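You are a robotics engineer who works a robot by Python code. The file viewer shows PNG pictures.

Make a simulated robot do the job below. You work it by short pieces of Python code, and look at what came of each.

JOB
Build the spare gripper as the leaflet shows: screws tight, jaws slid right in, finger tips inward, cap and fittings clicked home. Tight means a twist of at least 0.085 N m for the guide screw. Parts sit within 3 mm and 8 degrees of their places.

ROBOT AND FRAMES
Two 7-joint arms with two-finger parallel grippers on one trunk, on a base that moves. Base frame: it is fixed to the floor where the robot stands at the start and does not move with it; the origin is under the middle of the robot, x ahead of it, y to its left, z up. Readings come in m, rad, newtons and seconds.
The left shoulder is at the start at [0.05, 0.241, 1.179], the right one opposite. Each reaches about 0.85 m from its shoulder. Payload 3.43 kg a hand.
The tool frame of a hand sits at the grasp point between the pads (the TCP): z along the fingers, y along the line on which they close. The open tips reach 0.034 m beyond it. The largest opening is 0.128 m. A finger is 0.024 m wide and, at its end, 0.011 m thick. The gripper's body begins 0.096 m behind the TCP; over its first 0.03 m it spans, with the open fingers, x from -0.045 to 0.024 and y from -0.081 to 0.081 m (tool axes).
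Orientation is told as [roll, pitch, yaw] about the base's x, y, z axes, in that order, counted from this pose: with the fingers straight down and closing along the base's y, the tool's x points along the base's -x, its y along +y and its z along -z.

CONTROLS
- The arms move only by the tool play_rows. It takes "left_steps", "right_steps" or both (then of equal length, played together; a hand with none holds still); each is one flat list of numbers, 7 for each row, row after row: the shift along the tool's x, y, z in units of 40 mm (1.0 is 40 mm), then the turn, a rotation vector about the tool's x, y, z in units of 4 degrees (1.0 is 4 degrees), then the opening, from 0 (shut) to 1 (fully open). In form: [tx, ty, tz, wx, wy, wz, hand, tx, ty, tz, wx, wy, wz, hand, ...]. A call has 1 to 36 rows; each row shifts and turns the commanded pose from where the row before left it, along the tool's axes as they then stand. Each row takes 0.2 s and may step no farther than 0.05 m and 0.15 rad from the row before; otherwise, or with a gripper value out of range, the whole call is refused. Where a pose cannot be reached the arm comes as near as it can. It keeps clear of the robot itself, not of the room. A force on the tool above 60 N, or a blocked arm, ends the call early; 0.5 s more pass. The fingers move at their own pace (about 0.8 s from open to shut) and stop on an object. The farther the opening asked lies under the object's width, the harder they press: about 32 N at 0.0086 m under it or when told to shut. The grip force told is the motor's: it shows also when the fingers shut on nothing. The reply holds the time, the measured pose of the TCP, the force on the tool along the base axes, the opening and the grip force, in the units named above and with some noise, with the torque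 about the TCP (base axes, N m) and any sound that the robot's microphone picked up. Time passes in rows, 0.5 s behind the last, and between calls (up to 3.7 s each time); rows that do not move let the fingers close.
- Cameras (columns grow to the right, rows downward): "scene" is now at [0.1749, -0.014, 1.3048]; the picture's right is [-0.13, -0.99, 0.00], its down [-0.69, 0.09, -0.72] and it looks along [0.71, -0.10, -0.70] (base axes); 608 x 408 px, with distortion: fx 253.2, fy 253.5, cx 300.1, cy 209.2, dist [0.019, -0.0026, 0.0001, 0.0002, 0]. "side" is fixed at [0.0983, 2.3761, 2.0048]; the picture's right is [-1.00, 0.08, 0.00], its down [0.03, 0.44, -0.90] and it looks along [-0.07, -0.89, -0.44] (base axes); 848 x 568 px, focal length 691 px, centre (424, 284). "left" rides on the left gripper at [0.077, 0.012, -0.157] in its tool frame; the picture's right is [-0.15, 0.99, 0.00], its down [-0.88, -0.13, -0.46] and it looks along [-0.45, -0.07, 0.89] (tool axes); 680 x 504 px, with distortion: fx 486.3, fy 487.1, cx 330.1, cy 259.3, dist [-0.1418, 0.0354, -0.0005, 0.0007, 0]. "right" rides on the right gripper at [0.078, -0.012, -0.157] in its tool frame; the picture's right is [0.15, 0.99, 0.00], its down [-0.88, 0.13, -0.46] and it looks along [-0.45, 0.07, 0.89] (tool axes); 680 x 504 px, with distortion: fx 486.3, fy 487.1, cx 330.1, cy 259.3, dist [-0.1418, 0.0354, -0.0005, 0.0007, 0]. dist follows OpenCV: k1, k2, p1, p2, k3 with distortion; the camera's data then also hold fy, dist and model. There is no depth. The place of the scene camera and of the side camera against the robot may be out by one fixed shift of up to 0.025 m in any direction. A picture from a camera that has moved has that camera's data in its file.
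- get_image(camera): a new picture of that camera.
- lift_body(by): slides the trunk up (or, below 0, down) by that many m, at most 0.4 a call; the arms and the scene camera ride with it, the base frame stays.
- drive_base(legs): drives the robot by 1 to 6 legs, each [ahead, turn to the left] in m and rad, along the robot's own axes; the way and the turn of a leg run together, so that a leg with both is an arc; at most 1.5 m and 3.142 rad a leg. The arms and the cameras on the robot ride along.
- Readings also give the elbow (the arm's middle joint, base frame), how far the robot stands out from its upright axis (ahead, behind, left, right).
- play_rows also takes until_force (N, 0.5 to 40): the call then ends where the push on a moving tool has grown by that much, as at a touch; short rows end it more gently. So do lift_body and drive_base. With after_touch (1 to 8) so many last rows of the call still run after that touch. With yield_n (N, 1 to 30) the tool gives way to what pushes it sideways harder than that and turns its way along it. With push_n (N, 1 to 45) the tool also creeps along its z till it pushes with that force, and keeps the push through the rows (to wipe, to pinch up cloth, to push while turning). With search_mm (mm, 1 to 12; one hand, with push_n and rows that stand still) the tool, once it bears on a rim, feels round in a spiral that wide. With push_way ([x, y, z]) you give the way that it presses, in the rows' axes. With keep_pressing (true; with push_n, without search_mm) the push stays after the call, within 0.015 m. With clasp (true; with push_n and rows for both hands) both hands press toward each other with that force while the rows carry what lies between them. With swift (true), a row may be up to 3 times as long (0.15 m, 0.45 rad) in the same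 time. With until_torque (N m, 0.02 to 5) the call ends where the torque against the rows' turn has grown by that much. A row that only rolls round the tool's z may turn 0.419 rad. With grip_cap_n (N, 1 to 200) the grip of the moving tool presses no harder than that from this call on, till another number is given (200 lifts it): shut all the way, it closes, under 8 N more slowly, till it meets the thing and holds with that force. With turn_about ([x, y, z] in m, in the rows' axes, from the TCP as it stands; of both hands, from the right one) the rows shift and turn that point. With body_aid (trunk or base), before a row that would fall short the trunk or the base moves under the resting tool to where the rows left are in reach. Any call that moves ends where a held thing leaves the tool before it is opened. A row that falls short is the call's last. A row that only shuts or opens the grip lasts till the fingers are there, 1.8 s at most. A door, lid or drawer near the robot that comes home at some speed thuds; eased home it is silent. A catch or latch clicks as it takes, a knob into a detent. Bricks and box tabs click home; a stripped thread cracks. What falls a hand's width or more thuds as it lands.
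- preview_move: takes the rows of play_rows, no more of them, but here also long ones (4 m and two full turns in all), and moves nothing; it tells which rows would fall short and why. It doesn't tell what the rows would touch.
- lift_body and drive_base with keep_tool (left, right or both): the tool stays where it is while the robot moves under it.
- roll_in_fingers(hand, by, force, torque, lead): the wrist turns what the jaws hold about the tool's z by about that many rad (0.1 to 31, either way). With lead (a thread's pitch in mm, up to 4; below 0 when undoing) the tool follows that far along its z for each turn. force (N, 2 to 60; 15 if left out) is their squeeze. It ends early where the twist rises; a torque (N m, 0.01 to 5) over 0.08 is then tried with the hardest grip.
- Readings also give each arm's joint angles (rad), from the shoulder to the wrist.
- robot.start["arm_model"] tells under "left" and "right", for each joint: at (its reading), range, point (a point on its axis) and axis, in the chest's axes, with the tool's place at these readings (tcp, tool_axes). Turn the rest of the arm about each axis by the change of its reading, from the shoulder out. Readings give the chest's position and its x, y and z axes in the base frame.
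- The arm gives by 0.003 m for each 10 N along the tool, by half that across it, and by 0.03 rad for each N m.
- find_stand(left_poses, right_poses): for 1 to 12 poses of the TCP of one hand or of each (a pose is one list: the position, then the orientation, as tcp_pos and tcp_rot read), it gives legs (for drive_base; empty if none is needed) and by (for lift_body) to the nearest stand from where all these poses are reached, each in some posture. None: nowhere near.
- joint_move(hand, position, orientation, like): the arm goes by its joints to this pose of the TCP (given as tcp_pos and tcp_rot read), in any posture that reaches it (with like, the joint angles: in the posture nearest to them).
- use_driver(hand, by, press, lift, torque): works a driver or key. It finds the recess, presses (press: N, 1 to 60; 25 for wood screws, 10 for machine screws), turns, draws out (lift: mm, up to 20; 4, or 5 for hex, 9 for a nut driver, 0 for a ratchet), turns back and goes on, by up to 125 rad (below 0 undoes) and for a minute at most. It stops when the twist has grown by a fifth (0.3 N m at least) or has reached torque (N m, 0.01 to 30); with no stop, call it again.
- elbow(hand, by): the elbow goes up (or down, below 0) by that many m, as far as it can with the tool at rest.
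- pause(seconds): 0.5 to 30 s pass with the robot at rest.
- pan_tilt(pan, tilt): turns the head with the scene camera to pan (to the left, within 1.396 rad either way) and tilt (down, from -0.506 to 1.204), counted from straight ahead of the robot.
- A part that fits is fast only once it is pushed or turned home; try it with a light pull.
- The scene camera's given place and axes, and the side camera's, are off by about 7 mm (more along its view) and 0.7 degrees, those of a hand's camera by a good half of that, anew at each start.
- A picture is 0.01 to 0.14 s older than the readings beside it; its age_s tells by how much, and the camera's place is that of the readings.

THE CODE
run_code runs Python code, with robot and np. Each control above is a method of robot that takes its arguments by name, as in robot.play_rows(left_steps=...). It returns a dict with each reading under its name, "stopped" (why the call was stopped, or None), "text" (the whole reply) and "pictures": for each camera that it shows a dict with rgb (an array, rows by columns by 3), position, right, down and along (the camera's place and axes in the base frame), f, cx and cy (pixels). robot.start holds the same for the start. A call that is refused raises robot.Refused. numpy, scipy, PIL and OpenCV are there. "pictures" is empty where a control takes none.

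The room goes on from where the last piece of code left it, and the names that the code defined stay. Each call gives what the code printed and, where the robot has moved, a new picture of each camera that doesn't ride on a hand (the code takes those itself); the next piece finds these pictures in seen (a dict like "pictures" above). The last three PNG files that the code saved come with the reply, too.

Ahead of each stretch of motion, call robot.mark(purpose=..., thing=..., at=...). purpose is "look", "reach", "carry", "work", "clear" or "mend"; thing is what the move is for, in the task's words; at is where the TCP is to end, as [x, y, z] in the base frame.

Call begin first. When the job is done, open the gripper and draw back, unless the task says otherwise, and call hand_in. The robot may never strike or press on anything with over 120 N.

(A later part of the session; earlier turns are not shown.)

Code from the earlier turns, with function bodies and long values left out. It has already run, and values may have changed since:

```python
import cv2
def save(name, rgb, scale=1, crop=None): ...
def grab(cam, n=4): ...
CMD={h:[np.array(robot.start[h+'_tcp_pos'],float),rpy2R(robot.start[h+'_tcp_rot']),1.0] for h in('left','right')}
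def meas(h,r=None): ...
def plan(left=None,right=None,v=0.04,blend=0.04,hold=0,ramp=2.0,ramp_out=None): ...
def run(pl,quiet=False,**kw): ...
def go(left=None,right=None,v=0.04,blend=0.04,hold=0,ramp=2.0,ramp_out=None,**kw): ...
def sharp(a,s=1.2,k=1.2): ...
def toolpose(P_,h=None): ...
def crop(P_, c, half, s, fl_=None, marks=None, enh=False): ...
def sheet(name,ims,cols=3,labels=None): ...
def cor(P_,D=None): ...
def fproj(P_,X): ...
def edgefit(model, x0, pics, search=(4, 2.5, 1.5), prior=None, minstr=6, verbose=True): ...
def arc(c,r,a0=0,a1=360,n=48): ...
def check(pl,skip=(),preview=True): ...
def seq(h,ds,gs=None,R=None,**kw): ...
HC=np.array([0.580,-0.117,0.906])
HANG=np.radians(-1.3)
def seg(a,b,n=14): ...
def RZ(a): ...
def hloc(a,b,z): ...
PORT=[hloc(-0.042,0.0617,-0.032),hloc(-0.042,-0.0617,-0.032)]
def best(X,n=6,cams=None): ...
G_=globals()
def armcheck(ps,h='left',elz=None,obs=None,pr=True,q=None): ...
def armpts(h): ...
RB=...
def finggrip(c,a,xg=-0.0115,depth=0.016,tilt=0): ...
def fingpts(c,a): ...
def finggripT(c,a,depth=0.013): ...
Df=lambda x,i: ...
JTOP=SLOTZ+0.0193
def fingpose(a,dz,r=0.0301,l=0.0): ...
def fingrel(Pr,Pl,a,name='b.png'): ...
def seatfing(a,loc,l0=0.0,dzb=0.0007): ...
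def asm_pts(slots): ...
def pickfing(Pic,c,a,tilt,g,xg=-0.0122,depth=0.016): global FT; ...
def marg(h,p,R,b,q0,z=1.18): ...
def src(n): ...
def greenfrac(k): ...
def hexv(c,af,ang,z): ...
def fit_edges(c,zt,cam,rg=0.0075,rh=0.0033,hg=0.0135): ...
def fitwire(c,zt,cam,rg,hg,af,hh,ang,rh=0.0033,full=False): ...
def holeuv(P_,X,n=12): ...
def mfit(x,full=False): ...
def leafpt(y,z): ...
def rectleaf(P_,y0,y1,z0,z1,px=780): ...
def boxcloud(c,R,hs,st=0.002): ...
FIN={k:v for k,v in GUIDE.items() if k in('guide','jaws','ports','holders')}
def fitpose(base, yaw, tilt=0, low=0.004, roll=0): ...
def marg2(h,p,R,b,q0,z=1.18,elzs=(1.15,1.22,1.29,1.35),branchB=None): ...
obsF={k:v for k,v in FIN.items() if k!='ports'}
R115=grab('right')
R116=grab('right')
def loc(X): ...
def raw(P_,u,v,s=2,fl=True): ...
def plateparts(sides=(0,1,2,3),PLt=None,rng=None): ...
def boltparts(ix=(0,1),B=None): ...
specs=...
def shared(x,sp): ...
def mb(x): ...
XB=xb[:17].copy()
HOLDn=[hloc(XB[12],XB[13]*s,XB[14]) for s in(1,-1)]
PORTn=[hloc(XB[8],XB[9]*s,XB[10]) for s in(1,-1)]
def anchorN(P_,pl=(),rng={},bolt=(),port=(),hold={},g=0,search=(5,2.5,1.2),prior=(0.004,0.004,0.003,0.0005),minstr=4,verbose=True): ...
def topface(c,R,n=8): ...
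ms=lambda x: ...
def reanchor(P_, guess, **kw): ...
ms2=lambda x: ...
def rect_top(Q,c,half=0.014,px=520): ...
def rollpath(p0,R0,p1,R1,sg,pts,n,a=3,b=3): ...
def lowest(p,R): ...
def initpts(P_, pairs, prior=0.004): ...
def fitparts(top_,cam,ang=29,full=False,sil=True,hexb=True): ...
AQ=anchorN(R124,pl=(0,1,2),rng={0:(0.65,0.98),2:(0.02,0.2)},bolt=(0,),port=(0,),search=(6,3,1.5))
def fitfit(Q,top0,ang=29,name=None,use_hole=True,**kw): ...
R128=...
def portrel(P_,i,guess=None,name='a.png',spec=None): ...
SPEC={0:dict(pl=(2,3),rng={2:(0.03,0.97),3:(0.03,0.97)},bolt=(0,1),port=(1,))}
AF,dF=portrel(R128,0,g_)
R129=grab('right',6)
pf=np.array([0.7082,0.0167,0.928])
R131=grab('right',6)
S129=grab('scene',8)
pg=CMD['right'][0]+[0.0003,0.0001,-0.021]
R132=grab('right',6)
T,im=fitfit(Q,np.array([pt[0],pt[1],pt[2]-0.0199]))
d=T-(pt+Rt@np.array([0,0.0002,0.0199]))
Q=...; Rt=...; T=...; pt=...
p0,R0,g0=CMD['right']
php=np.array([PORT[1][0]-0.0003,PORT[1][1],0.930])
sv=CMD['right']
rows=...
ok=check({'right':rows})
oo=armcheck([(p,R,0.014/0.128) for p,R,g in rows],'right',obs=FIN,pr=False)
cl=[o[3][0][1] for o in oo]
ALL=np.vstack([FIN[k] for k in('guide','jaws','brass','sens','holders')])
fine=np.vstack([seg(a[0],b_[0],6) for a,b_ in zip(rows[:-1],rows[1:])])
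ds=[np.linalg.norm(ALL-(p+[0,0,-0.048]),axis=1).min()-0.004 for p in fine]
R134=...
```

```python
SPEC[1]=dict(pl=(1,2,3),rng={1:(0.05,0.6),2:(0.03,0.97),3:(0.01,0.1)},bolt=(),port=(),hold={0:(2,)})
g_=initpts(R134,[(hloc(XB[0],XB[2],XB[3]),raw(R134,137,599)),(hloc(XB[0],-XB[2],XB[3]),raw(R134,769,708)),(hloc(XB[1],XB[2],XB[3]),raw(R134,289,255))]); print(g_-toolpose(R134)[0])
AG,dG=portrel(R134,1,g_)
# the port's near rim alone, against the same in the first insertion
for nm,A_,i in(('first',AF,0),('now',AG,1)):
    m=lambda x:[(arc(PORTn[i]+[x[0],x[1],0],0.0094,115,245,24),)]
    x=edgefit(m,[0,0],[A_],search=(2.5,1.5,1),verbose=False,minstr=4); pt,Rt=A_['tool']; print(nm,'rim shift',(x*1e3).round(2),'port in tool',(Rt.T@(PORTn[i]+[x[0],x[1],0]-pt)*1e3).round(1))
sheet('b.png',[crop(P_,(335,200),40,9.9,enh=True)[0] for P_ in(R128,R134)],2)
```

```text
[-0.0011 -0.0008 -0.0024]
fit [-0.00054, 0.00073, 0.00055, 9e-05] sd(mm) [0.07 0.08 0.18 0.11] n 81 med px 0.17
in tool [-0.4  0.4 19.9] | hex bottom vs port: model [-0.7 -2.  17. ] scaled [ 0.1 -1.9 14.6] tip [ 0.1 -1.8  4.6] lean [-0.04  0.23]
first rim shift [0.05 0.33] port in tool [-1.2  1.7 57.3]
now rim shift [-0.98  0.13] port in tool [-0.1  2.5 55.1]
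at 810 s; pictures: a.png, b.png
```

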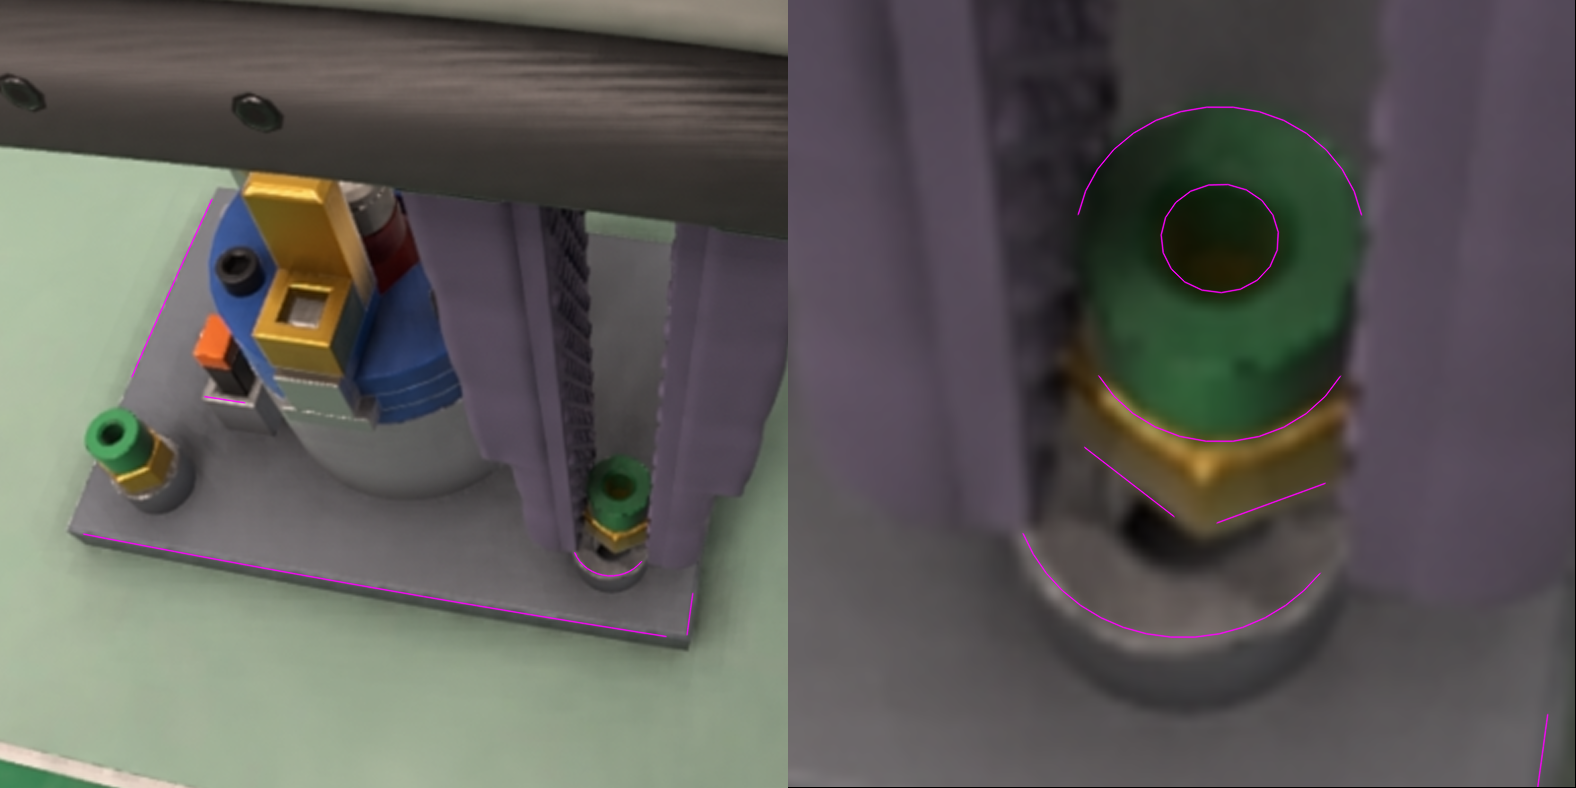

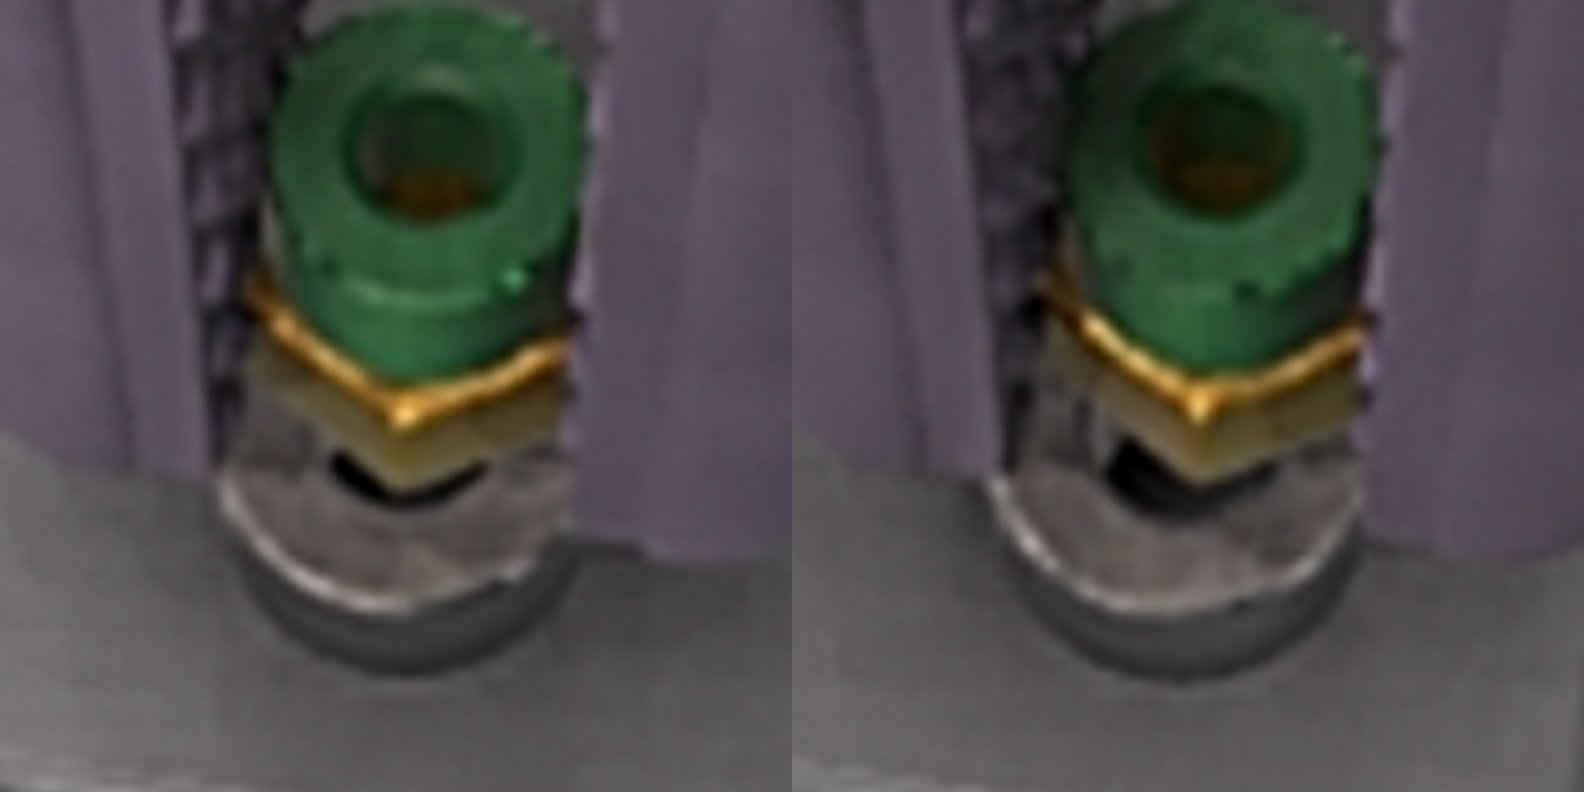

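```python
p0,R0,g0=CMD['right']; p0=p0.copy(); R0=R0.copy(); m0=meas('right')[0]
lat=np.array([-0.00055,0.00195,0]); fr=[0.55,1]
robot.mark(purpose='work',thing='fitting',at=(p0+lat+[0,0,-0.018]).round(4).tolist())
dz=np.cumsum([1.0,1.5,1.8,1.7,1.5,1.5,1.5,1.5,1.3,1.2,1.1,1,1,1,1,1])*1e-3
r=seq('right',[lat*(fr[i] if i<2 else 1)+[0,0,-d] for i,d in enumerate(dz)],until_force=5.0)
if r['stopped']: CMD['right'][1]=R0; CMD['right'][2]=g0
print('went',((meas('right')[0]-m0)*1e3).round(1))
R135=grab('right',6)
g_=AG['tool'][0]+lat; g_[2]+=(meas('right')[0]-m0)[2]
AG2,dG2=portrel(R135,1,g_)
sheet('b.png',[crop(P_,(335,200),40,9.9,enh=True)[0] for P_ in(R129,R135)],2)
```

```text
right pos [ 0.5361 -0.1766  0.9131] rpy [ 0.2 -0.1 -1.1] err mm [ 0.3 -0.8  3.7] F [0.3, -0.8, -1.4] T [0.06, -0.04, -0.04] w 0.0137 gf 32.0
  t 813.1 stopped: stopped in row 15 (right hand): the force on the tool changed by as much as was asked; the commanded pose now lies on the row's line, as far along as the tool got | base [0.2353, -0.2986, 0.713] chest z 1.1828 ["right joints allow a turn about the tool's z of: [4.014, -2.269]", 'heard: snap', 'stops so far: 3', "stopped in row 15 (right hand): the force on the tool changed by as much as was asked; the commanded pose now lies on the row's line, as far along as the tool got"]
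went [ -1.4   1.2 -16.5]
fit [-0.00104, -0.00118, 0.00179, 8e-05] sd(mm) [0.07 0.07 0.14 0.09] n 86 med px 0.16
in tool [-0.3  0.1 19.9] | hex bottom vs port: model [-0.3  0.8 -1.3] scaled [ 0.5  0.9 -3.5] tip [  0.5   1.  -13.5] lean [0.05 0.16]
at 813 s; pictures: scene, side, a.png, b.png
```

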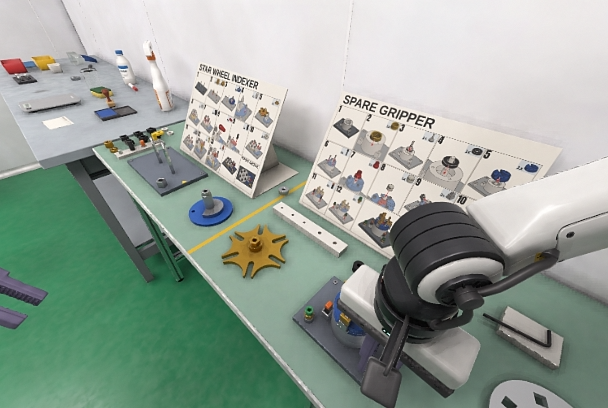

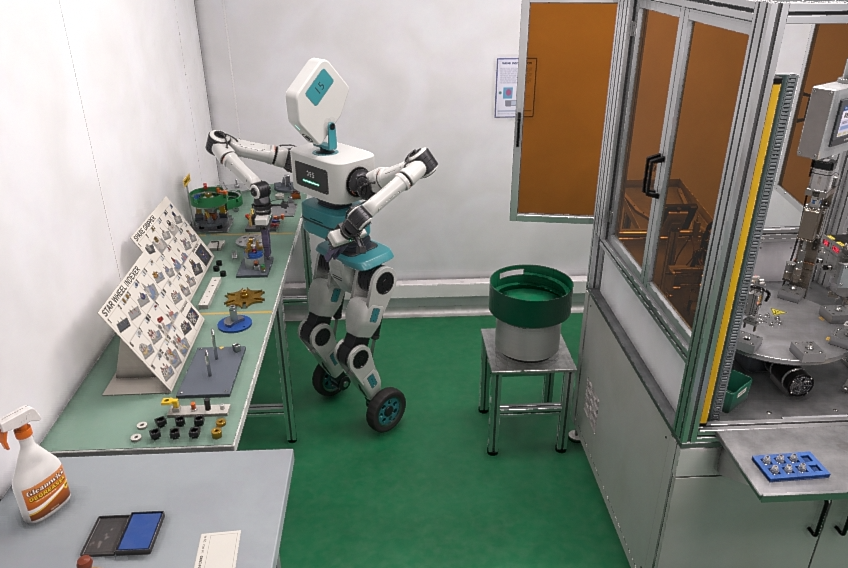

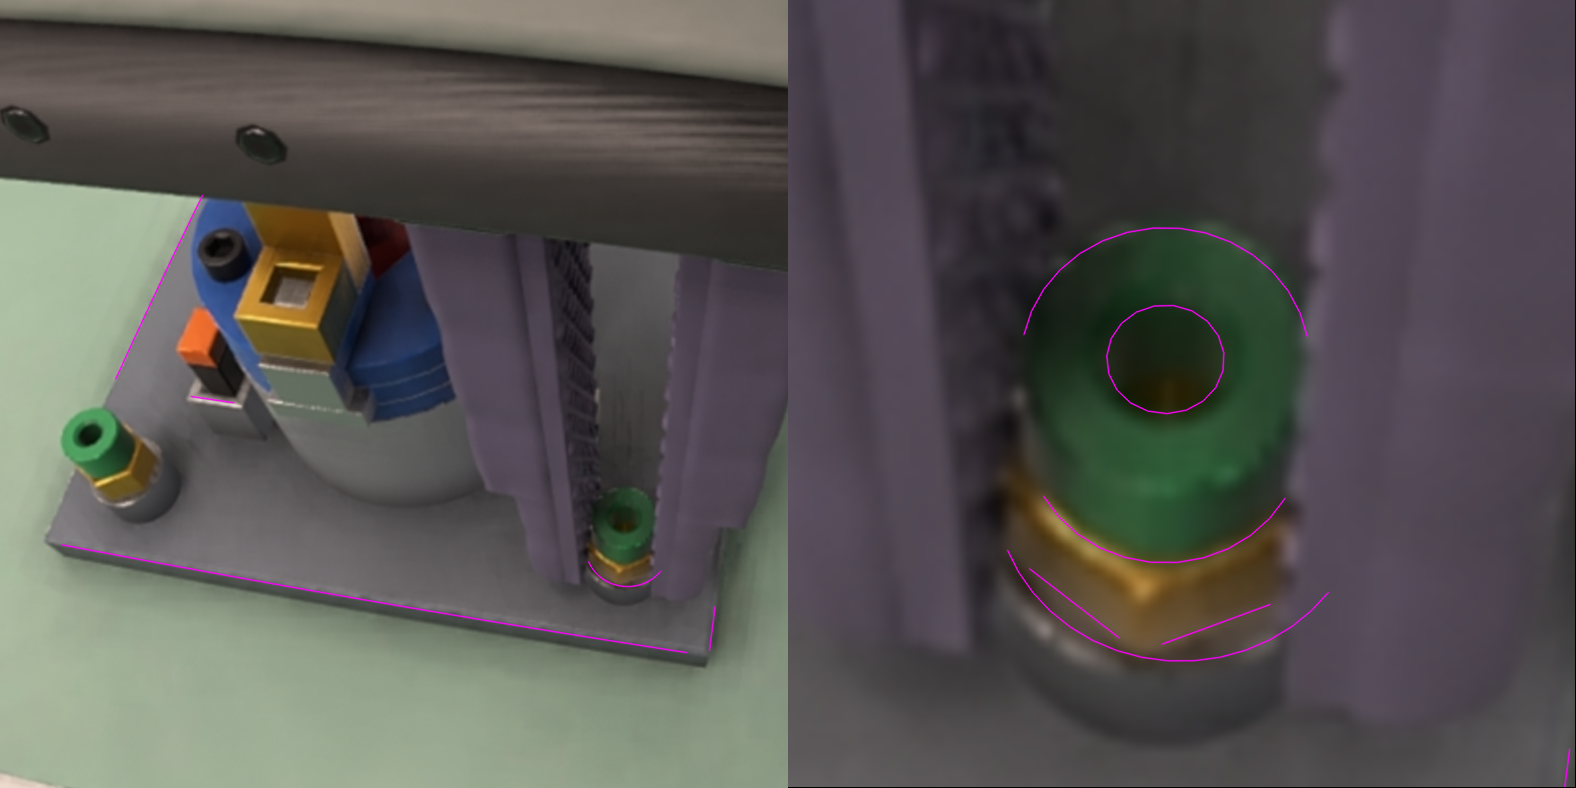

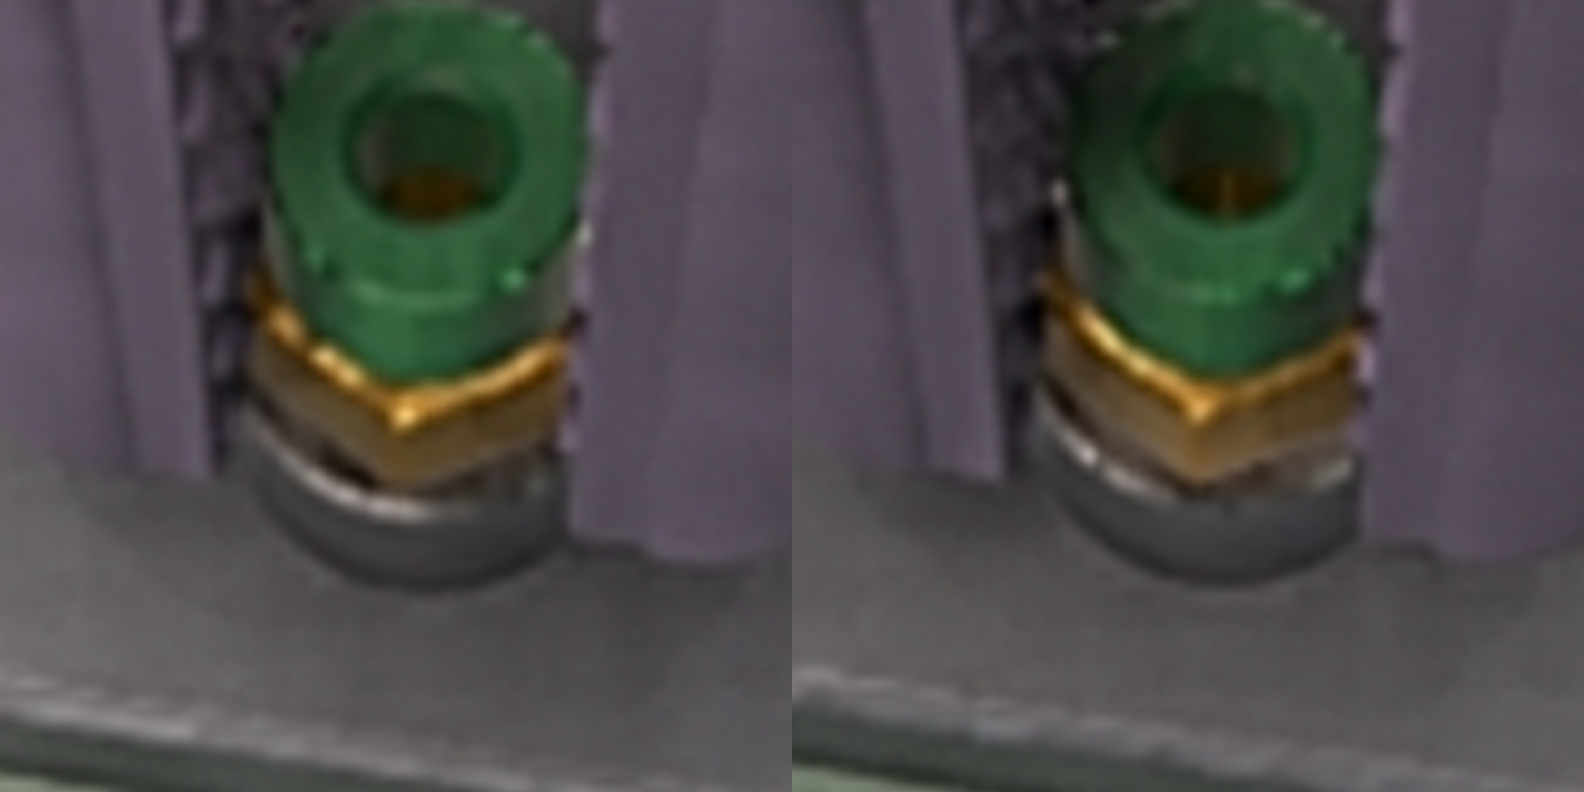

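```python
p0=CMD['right'][0].copy(); m0=meas('right')[0]
robot.mark(purpose='work',thing='fitting',at=(p0+[0,0,0.0014]).round(4).tolist())
r=seq('right',[(0,0,0.0014)]*4)
print('went',((meas('right')[0]-m0)*1e3).round(1))
R136=grab('right',6)
sheet('b.png',[crop(P_,(335,200),40,9.9,enh=True)[0] for P_ in(R135,R136)],2)
```

```text
right pos [ 0.5361 -0.1766  0.9131] rpy [ 0.1 -0.1 -1.1] err mm [ 0.   0.  -1.4] F [0.8, -2.5, -5.7] T [0.05, -0.06, 0.01] w 0.0137 gf 31.4
  t 814.0 stopped: None | base [0.2354, -0.2986, 0.713] chest z 1.1828 ["right joints allow a turn about the tool's z of: [4.014, -2.269]", 'stops so far: 3']
went [0. 0. 0.]
at 814 s; pictures: scene, side, b.png
```

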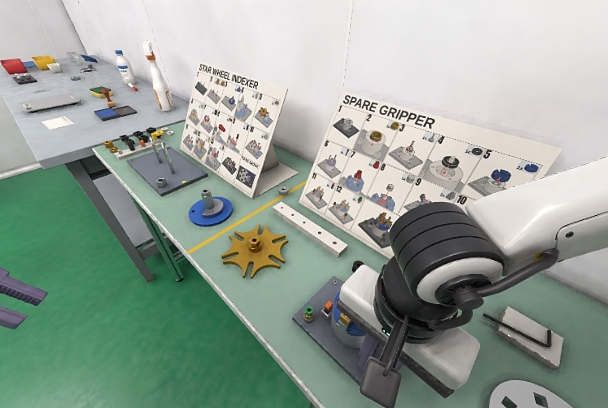

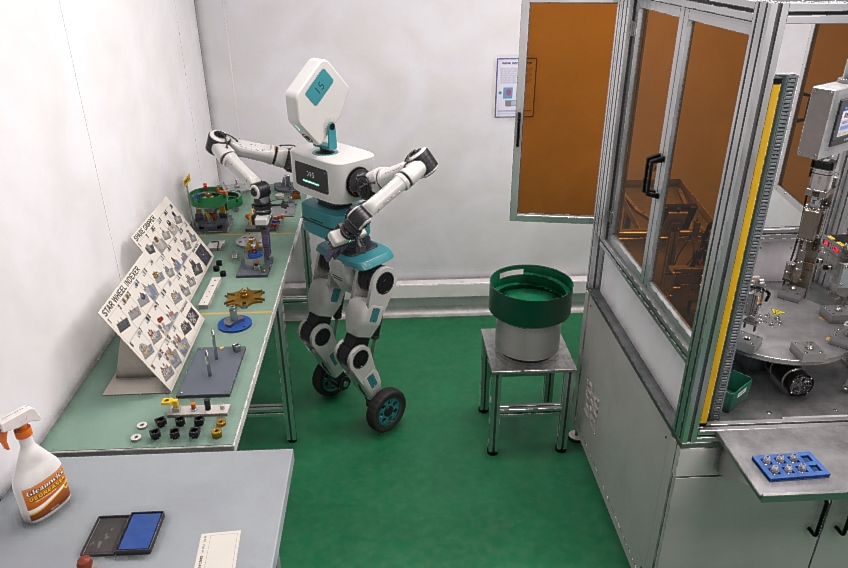

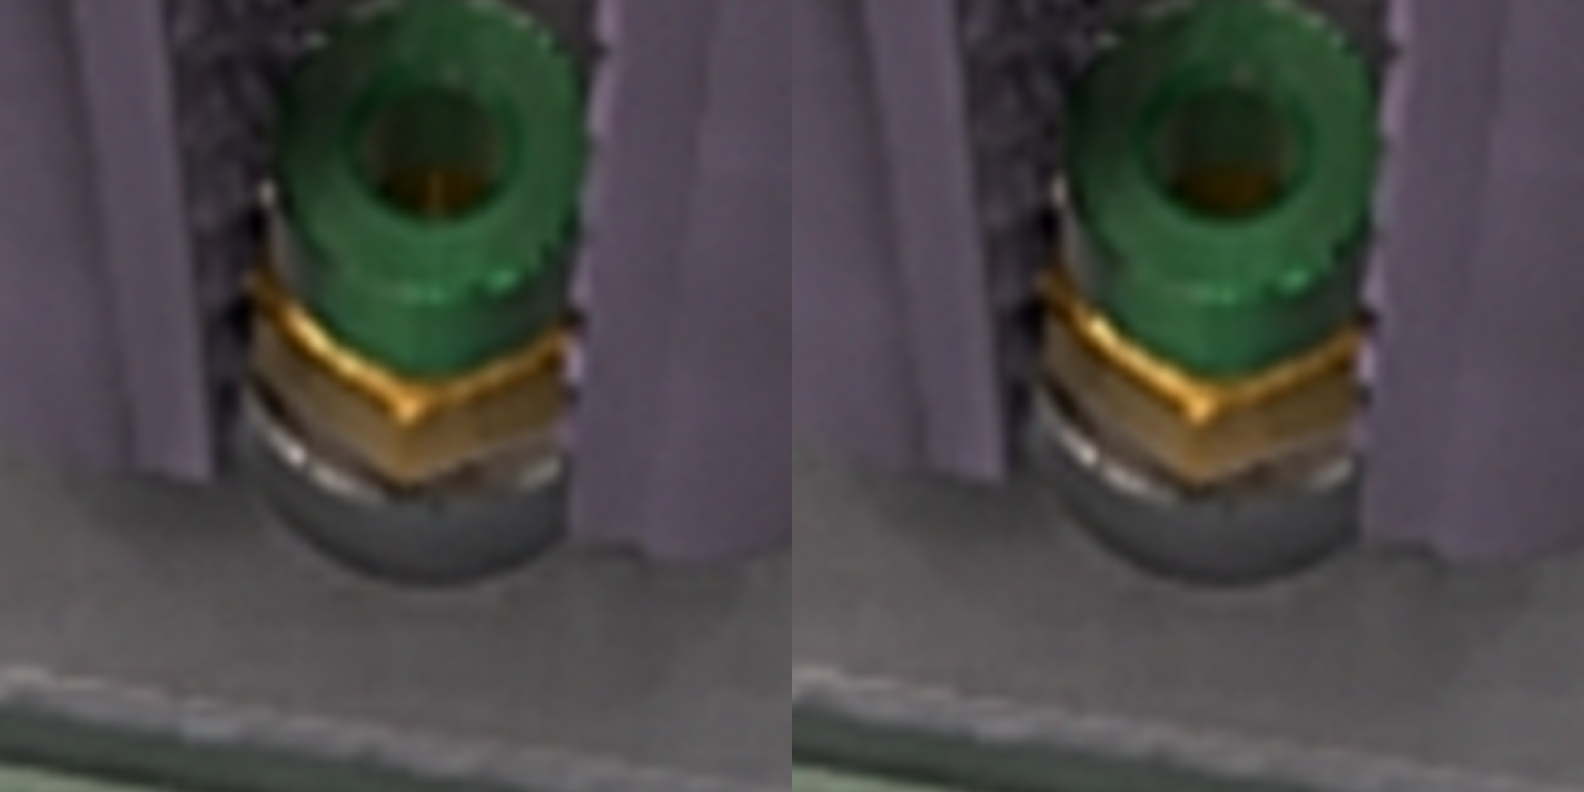

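```python
p0,R0,_=CMD['right']; pn=p0+[0.0001,-0.0003,-0.0017]; gO=0.020/0.128
rows=[(pn,R0,0),(pn,R0,gO),(pn,R0,gO)]+[(pn+[0,0,d],R0,gO) for d in(0.004,0.013)]
pend=np.array([0.59,-0.255,1.07])
sv=CMD['right']; CMD['right']=list(rows[-1])
rows+=plan(right=[(pn+[0,-0.002,0.045],R0,gO),(np.array([0.565,-0.235,1.03]),R0,gO),(pend,R0,1.0)],v=0.035,blend=0.022,hold=3,ramp=1.5,ramp_out=2.5)['right']; CMD['right']=sv
ok=check({'right':rows}); oo=armcheck(rows,'right',obs={**obsF,**RB},pr=False); cl=[o[3][0][1] for o in oo]; print(cl,oo[-1]); print(np.round([p-pn for p,R,g in rows[4:8]],4))
if ok and min(cl)>5:
    robot.mark(purpose='clear',thing='fitting',at=pend.tolist())
    r=run({'right':rows})
    R137=grab('right',8); S131=grab('scene',8)
    save('b.png',R137['rgb'][::-1,::-1],2)
    sheet('a.png',[crop(R137,fproj(cor(R137),HC+[-0.01,0,0])[0],130,3.03,enh=True)[0],crop(S131,fproj(cor(S131),HC+[-0.01,0,-0.01])[0],66,5.97,enh=True)[0]],2)
```

```text
right 15 rows; min clearance [(12.4, 'housing', 5, 1), (12.4, 'housing', 5, 2), (13.4, 'housing', 4, 3)]
every row is in reach
[7.0, 7.0, 7.0, 7.6, 8.9, 11.4, 21.5, 40.4, 55.5, 61.5, 176.8, 176.6, 176.6, 176.6, 176.6] (14, 0.0, [0.715, -0.527, 1.281], [('elbow/orange', 176.6), ('upper/orange', 185.2), ('fore/wall', 187.9)], [2.12, 0.97, -1.67, 2.32, -1.1, 1.63, -1.06])
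[[ 0.      0.      0.013 ]
 [ 0.     -0.0007  0.0246]
 [ 0.0044 -0.0105  0.0559]
 [ 0.0148 -0.0309  0.0822]]
right pos [ 0.59   -0.255   1.0697] rpy [ 0.  -0.2 -0.9] err mm [ 0.   0.  -0.3] F [0.0, -0.7, 0.1] T [0.01, 0.0, -0.02] w 0.128 gf 0.1
  t 817.8 stopped: None | base [0.2353, -0.2986, 0.713] chest z 1.1814 ["right joints allow a turn about the tool's z of: [4.363, -1.92]", 'stops so far: 3']
at 818 s; pictures: scene, side, b.png, a.png
```

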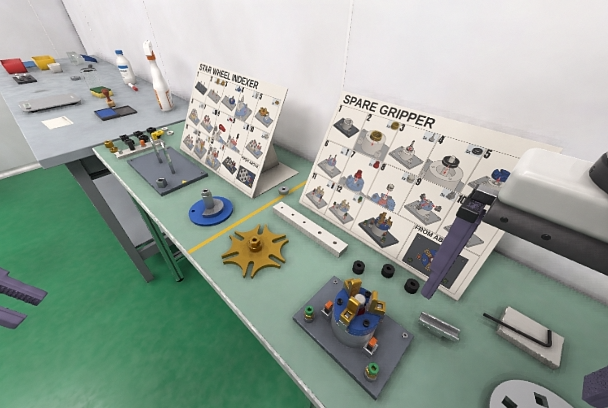

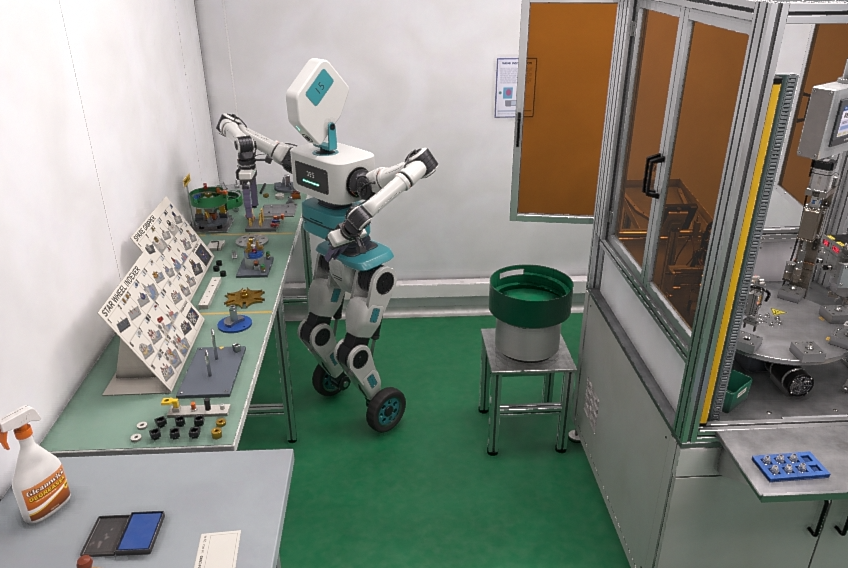

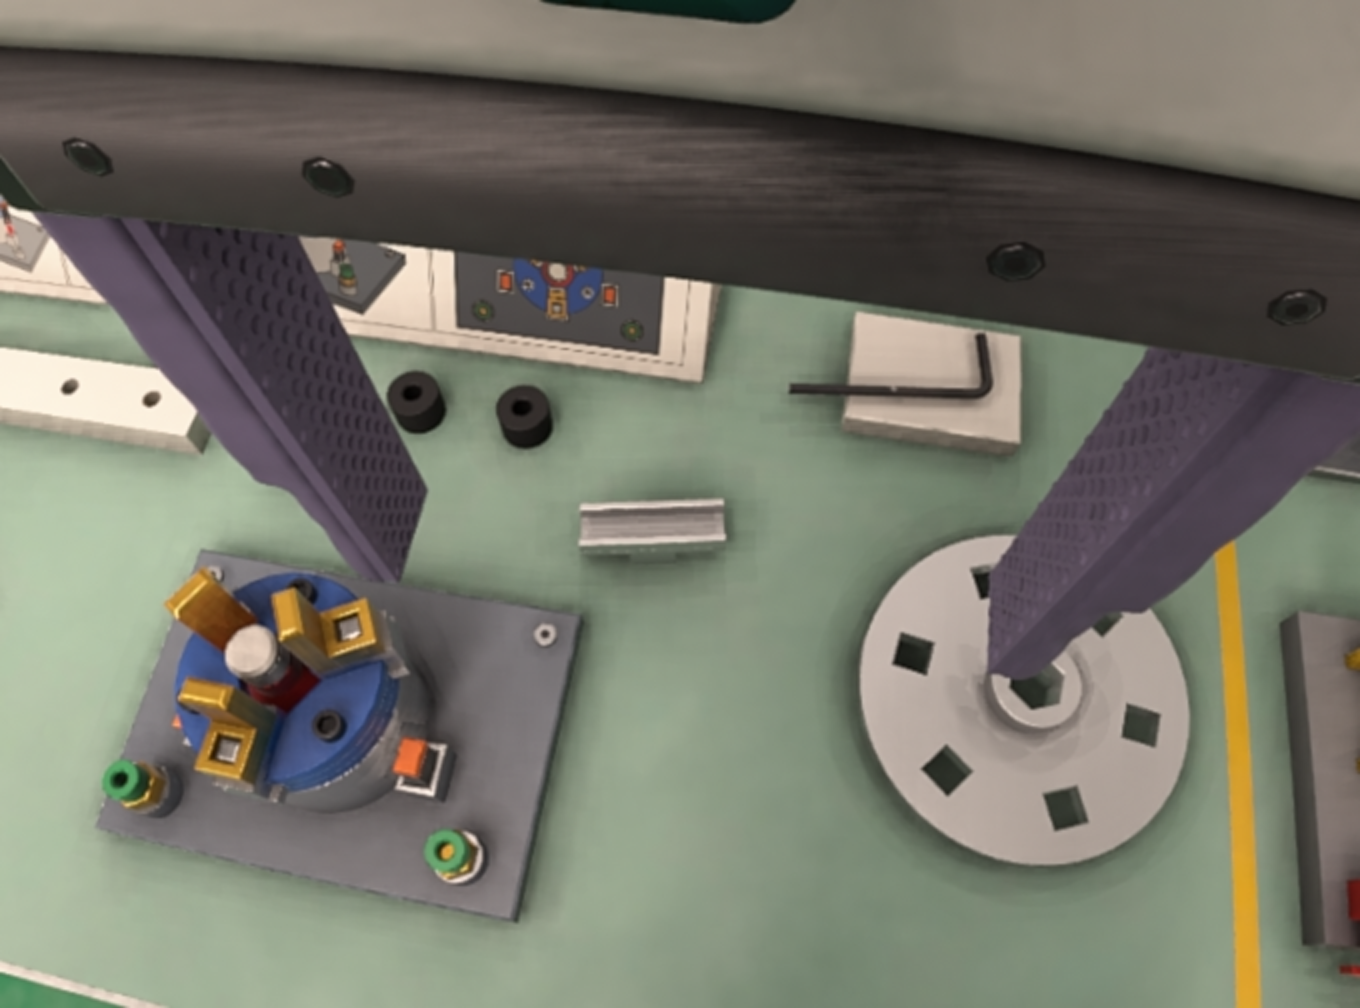

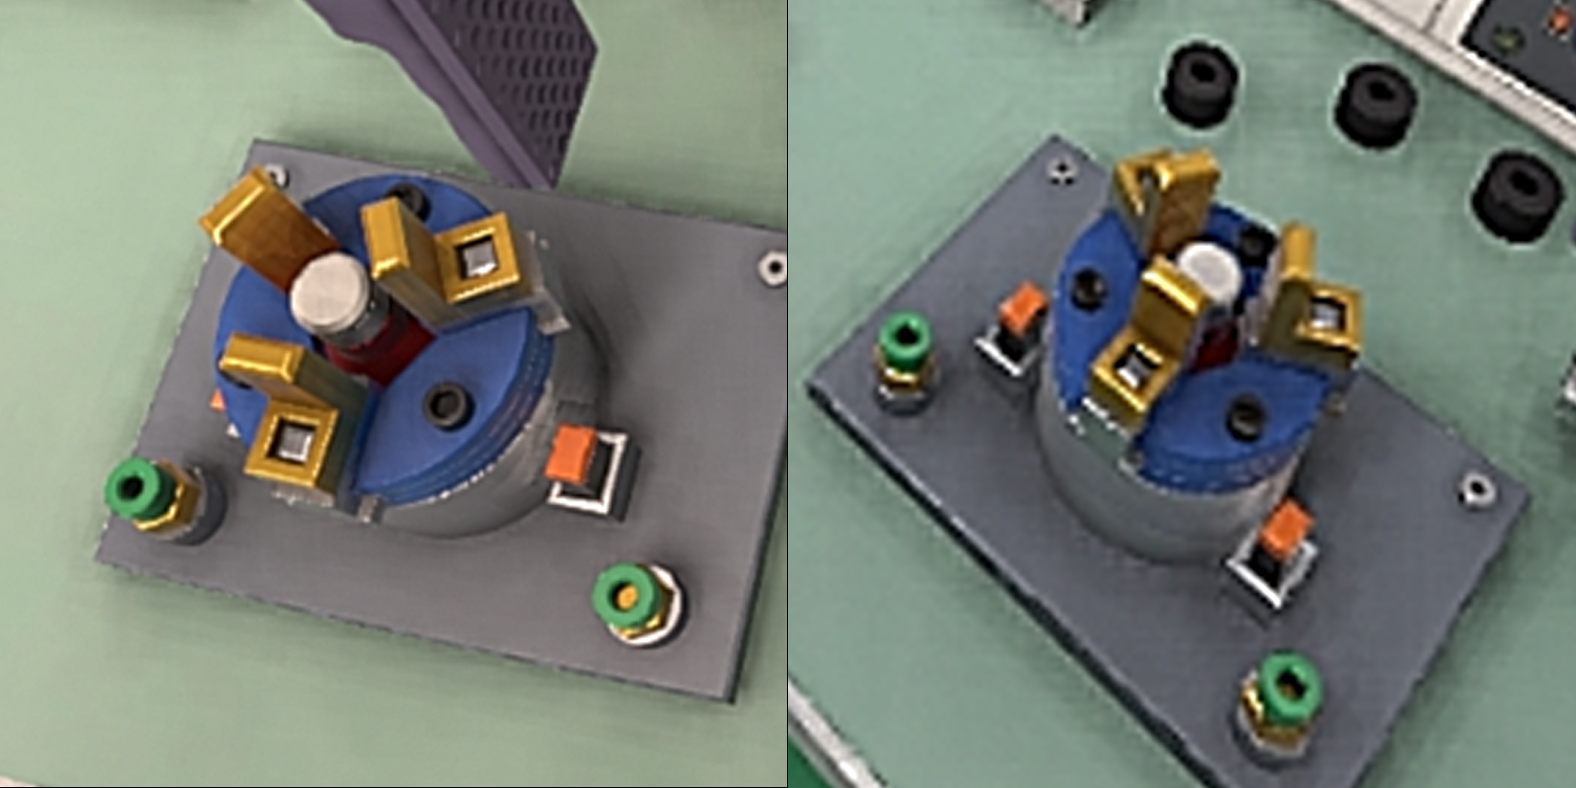

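```python
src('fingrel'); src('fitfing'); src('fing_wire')
def rectz(Q,z,half=0.09,px=780,c=HC):
    g=np.linspace(half,-half,px); B,A=np.meshgrid(g,g); X=np.array([c[0],c[1],z])+np.stack([A,B,0*A],-1).reshape(-1,3)@RZ(HANG).T
    q=fproj(Q,X).reshape(px,px,2).astype(np.float32); return cv2.remap(sharp(Q['rgb']),q[...,0],q[...,1],cv2.INTER_CUBIC)
AE=anchorN(R137,pl=(2,3),rng={},bolt=(1,),hold={1:(0,2,3)},g=1,search=(5,2.5,1.2))
print(best(leafpt(-0.167,0.889),20))
ims=[rectleaf(G_[k],-0.112,-0.222,0.857,0.925,780) for k in('R67','R107','R112','R81')]
sheet('a.png',ims,2,['R67','R107','R112','R81'])
```

```text
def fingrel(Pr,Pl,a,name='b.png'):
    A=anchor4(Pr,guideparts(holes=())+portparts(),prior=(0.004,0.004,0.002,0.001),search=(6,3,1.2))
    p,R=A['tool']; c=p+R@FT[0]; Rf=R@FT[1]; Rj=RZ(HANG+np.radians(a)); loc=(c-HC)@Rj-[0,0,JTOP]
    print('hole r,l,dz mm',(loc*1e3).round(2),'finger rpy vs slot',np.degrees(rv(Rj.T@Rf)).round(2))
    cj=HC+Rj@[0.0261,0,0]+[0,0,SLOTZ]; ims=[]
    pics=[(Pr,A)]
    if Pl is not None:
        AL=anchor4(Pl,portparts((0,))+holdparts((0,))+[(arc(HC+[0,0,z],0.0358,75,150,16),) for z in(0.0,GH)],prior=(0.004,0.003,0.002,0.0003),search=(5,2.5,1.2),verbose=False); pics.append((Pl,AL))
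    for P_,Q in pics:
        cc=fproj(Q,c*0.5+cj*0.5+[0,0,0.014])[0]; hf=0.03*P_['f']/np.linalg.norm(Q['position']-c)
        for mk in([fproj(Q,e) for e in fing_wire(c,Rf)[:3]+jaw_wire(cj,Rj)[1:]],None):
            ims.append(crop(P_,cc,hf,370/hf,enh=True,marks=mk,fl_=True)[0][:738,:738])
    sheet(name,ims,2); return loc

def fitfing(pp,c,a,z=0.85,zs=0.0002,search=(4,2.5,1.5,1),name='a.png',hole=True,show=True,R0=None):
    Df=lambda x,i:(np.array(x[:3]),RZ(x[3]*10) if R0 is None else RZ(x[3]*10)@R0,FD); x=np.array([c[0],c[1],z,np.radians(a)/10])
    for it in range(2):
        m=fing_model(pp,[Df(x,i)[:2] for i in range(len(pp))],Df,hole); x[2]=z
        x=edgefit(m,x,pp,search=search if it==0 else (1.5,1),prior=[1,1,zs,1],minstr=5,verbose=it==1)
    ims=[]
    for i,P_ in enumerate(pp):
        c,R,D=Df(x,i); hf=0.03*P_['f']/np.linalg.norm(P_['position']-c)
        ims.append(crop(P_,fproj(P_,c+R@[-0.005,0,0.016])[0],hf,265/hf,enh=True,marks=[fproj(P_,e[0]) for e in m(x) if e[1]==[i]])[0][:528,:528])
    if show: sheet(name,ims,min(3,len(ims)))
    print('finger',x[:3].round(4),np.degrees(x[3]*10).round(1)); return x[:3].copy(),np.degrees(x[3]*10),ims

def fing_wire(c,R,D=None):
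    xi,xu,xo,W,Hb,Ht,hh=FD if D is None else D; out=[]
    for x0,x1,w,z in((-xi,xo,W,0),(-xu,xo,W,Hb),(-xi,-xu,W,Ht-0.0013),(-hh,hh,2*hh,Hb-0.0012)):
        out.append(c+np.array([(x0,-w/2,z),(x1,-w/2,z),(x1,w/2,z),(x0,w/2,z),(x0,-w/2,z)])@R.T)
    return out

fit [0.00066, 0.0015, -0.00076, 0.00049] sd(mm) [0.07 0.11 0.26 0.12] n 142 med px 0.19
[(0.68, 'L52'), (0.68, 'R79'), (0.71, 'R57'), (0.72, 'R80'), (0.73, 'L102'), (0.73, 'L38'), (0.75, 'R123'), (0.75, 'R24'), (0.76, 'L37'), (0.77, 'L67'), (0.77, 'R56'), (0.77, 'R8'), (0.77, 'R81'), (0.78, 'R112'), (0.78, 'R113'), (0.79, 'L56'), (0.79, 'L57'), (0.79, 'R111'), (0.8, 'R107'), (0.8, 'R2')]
at 818 s; pictures: a.png
```

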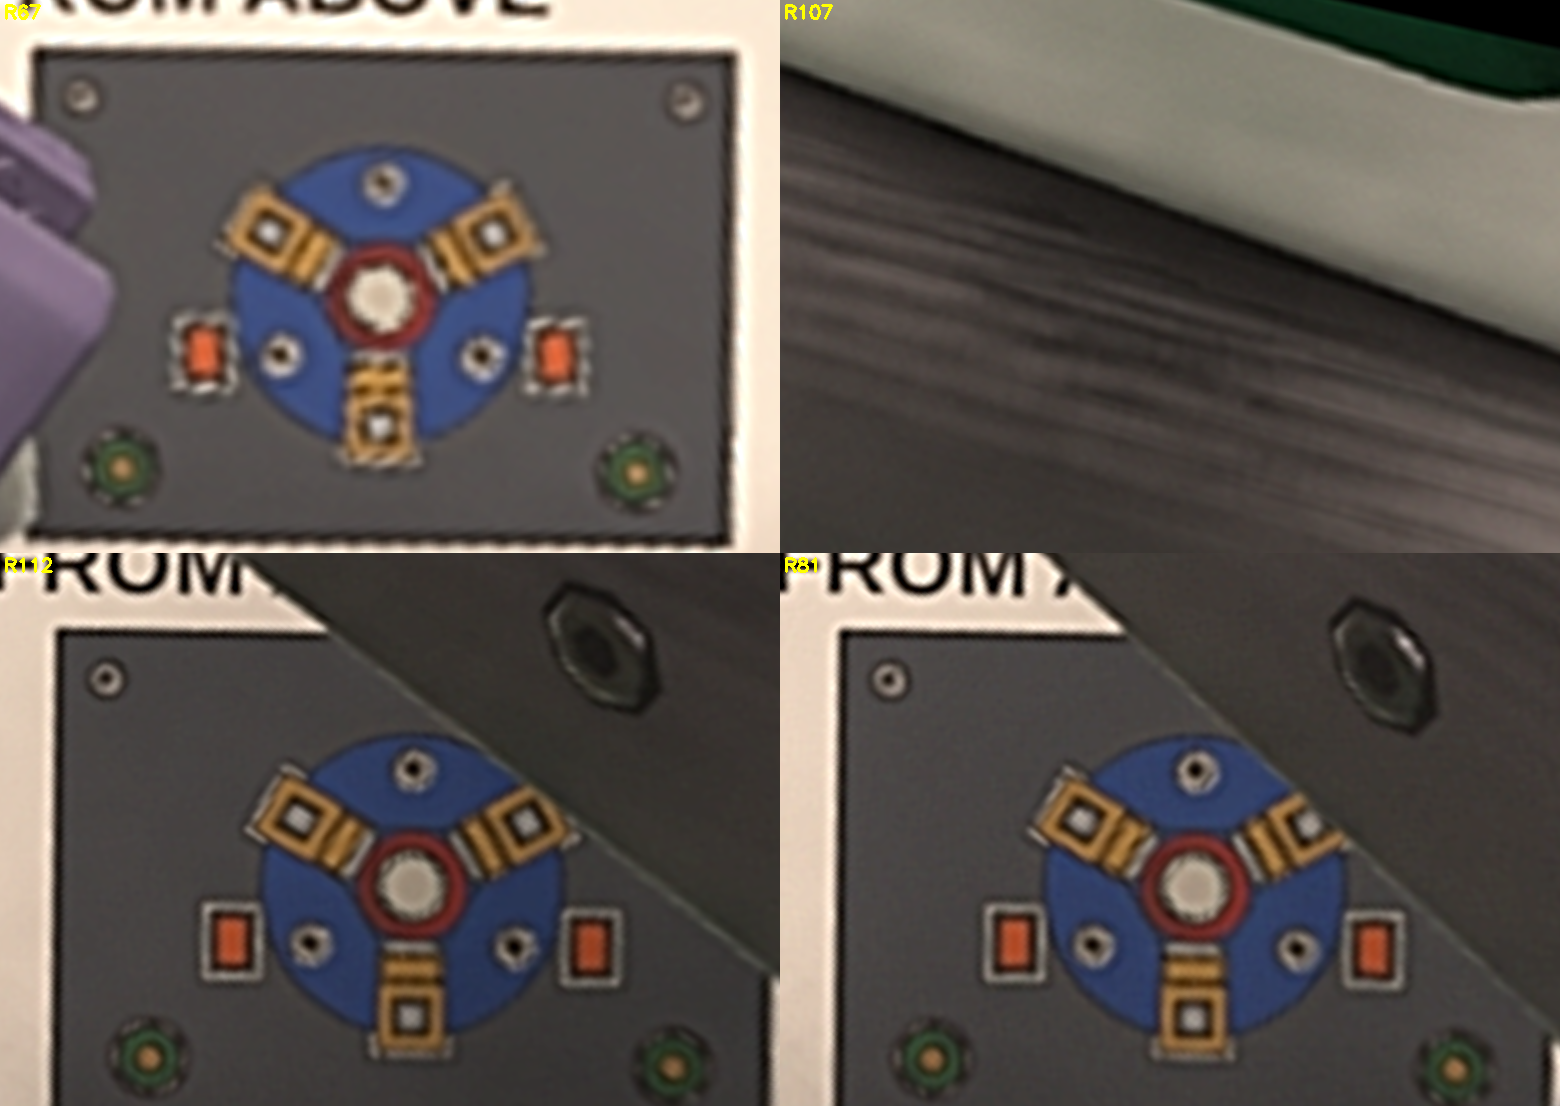

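```python
ASf=anchorN(S131,pl=(1,2,3),rng={},bolt=(0,1),hold={0:(2,),1:(2,3)},search=(3,1.5,1))
A115=anchorN(R115,**specs[0][1],verbose=False); A116=anchorN(R116,**specs[1][1],verbose=False)
print(JTOP)
zz=HC[2]+JTOP+0.0125
ims=[]
for Q in(A115,A116,AE):
    im=rectz(Q,zz,half=0.05,px=530); f=lambda v:(0.05-v)/0.1*529
    for a in(60,180,300):
        c=0.031*np.array([np.cos(np.radians(a)),np.sin(np.radians(a))]); Z=RZ(np.radians(a))[:2,:2]
        for hs in(0.0042,0.0075):
            V=c+np.array([(-1,-1),(1,-1),(1,1),(-1,1),(-1,-1)])*hs@Z.T; cv2.polylines(im,[np.round(np.c_[f(V[:,1]),f(V[:,0])]*16).astype(np.int32)],False,(255,0,255),1,cv2.LINE_AA,4)
    ims.append(im)
sheet('a.png',ims,3,['R115','R116','R137'])
# sensors: height of the top face over the holder
Rs=RZ(HANG)@np.array([[0,0,1],[1,0,0],[0,1,0]]).T.astype(float)
for i,pp_ in((0,[ASf,AQ,AG]),(1,[ASf,AE,AF])):
    c=HOLDn[i]+[0,0,0.001]; x=edgefit(lambda x:[(e,None) for e in topface(c+x,Rs)],np.zeros(3),pp_,search=(3,1.5,1),prior=[0.002]*3,verbose=False)
    print('sensor',i,'top vs holder mm',(RZ(-HANG)@(c+x+[0,0,0.0175]-HOLDn[i])*1e3).round(1))
ims=[rectleaf(G_['L53'],0.005,-0.095,0.858,0.925,780),crop(S131,fproj(cor(S131),HC+[-0.01,0,-0.01])[0],66,4.55,enh=True)[0]]
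sheet('b.png',ims,2)
```

```text
fit [-0.00601, 0.00402, 0.00515, -0.00017] sd(mm) [0.28 0.12 0.56 0.22] n 120 med px 0.21
0.025500000000000002
sensor 0 top vs holder mm [ 0.4 -0.  15.5]
sensor 1 top vs holder mm [ 0.2 -0.  18.9]
at 818 s; pictures: a.png, b.png
```

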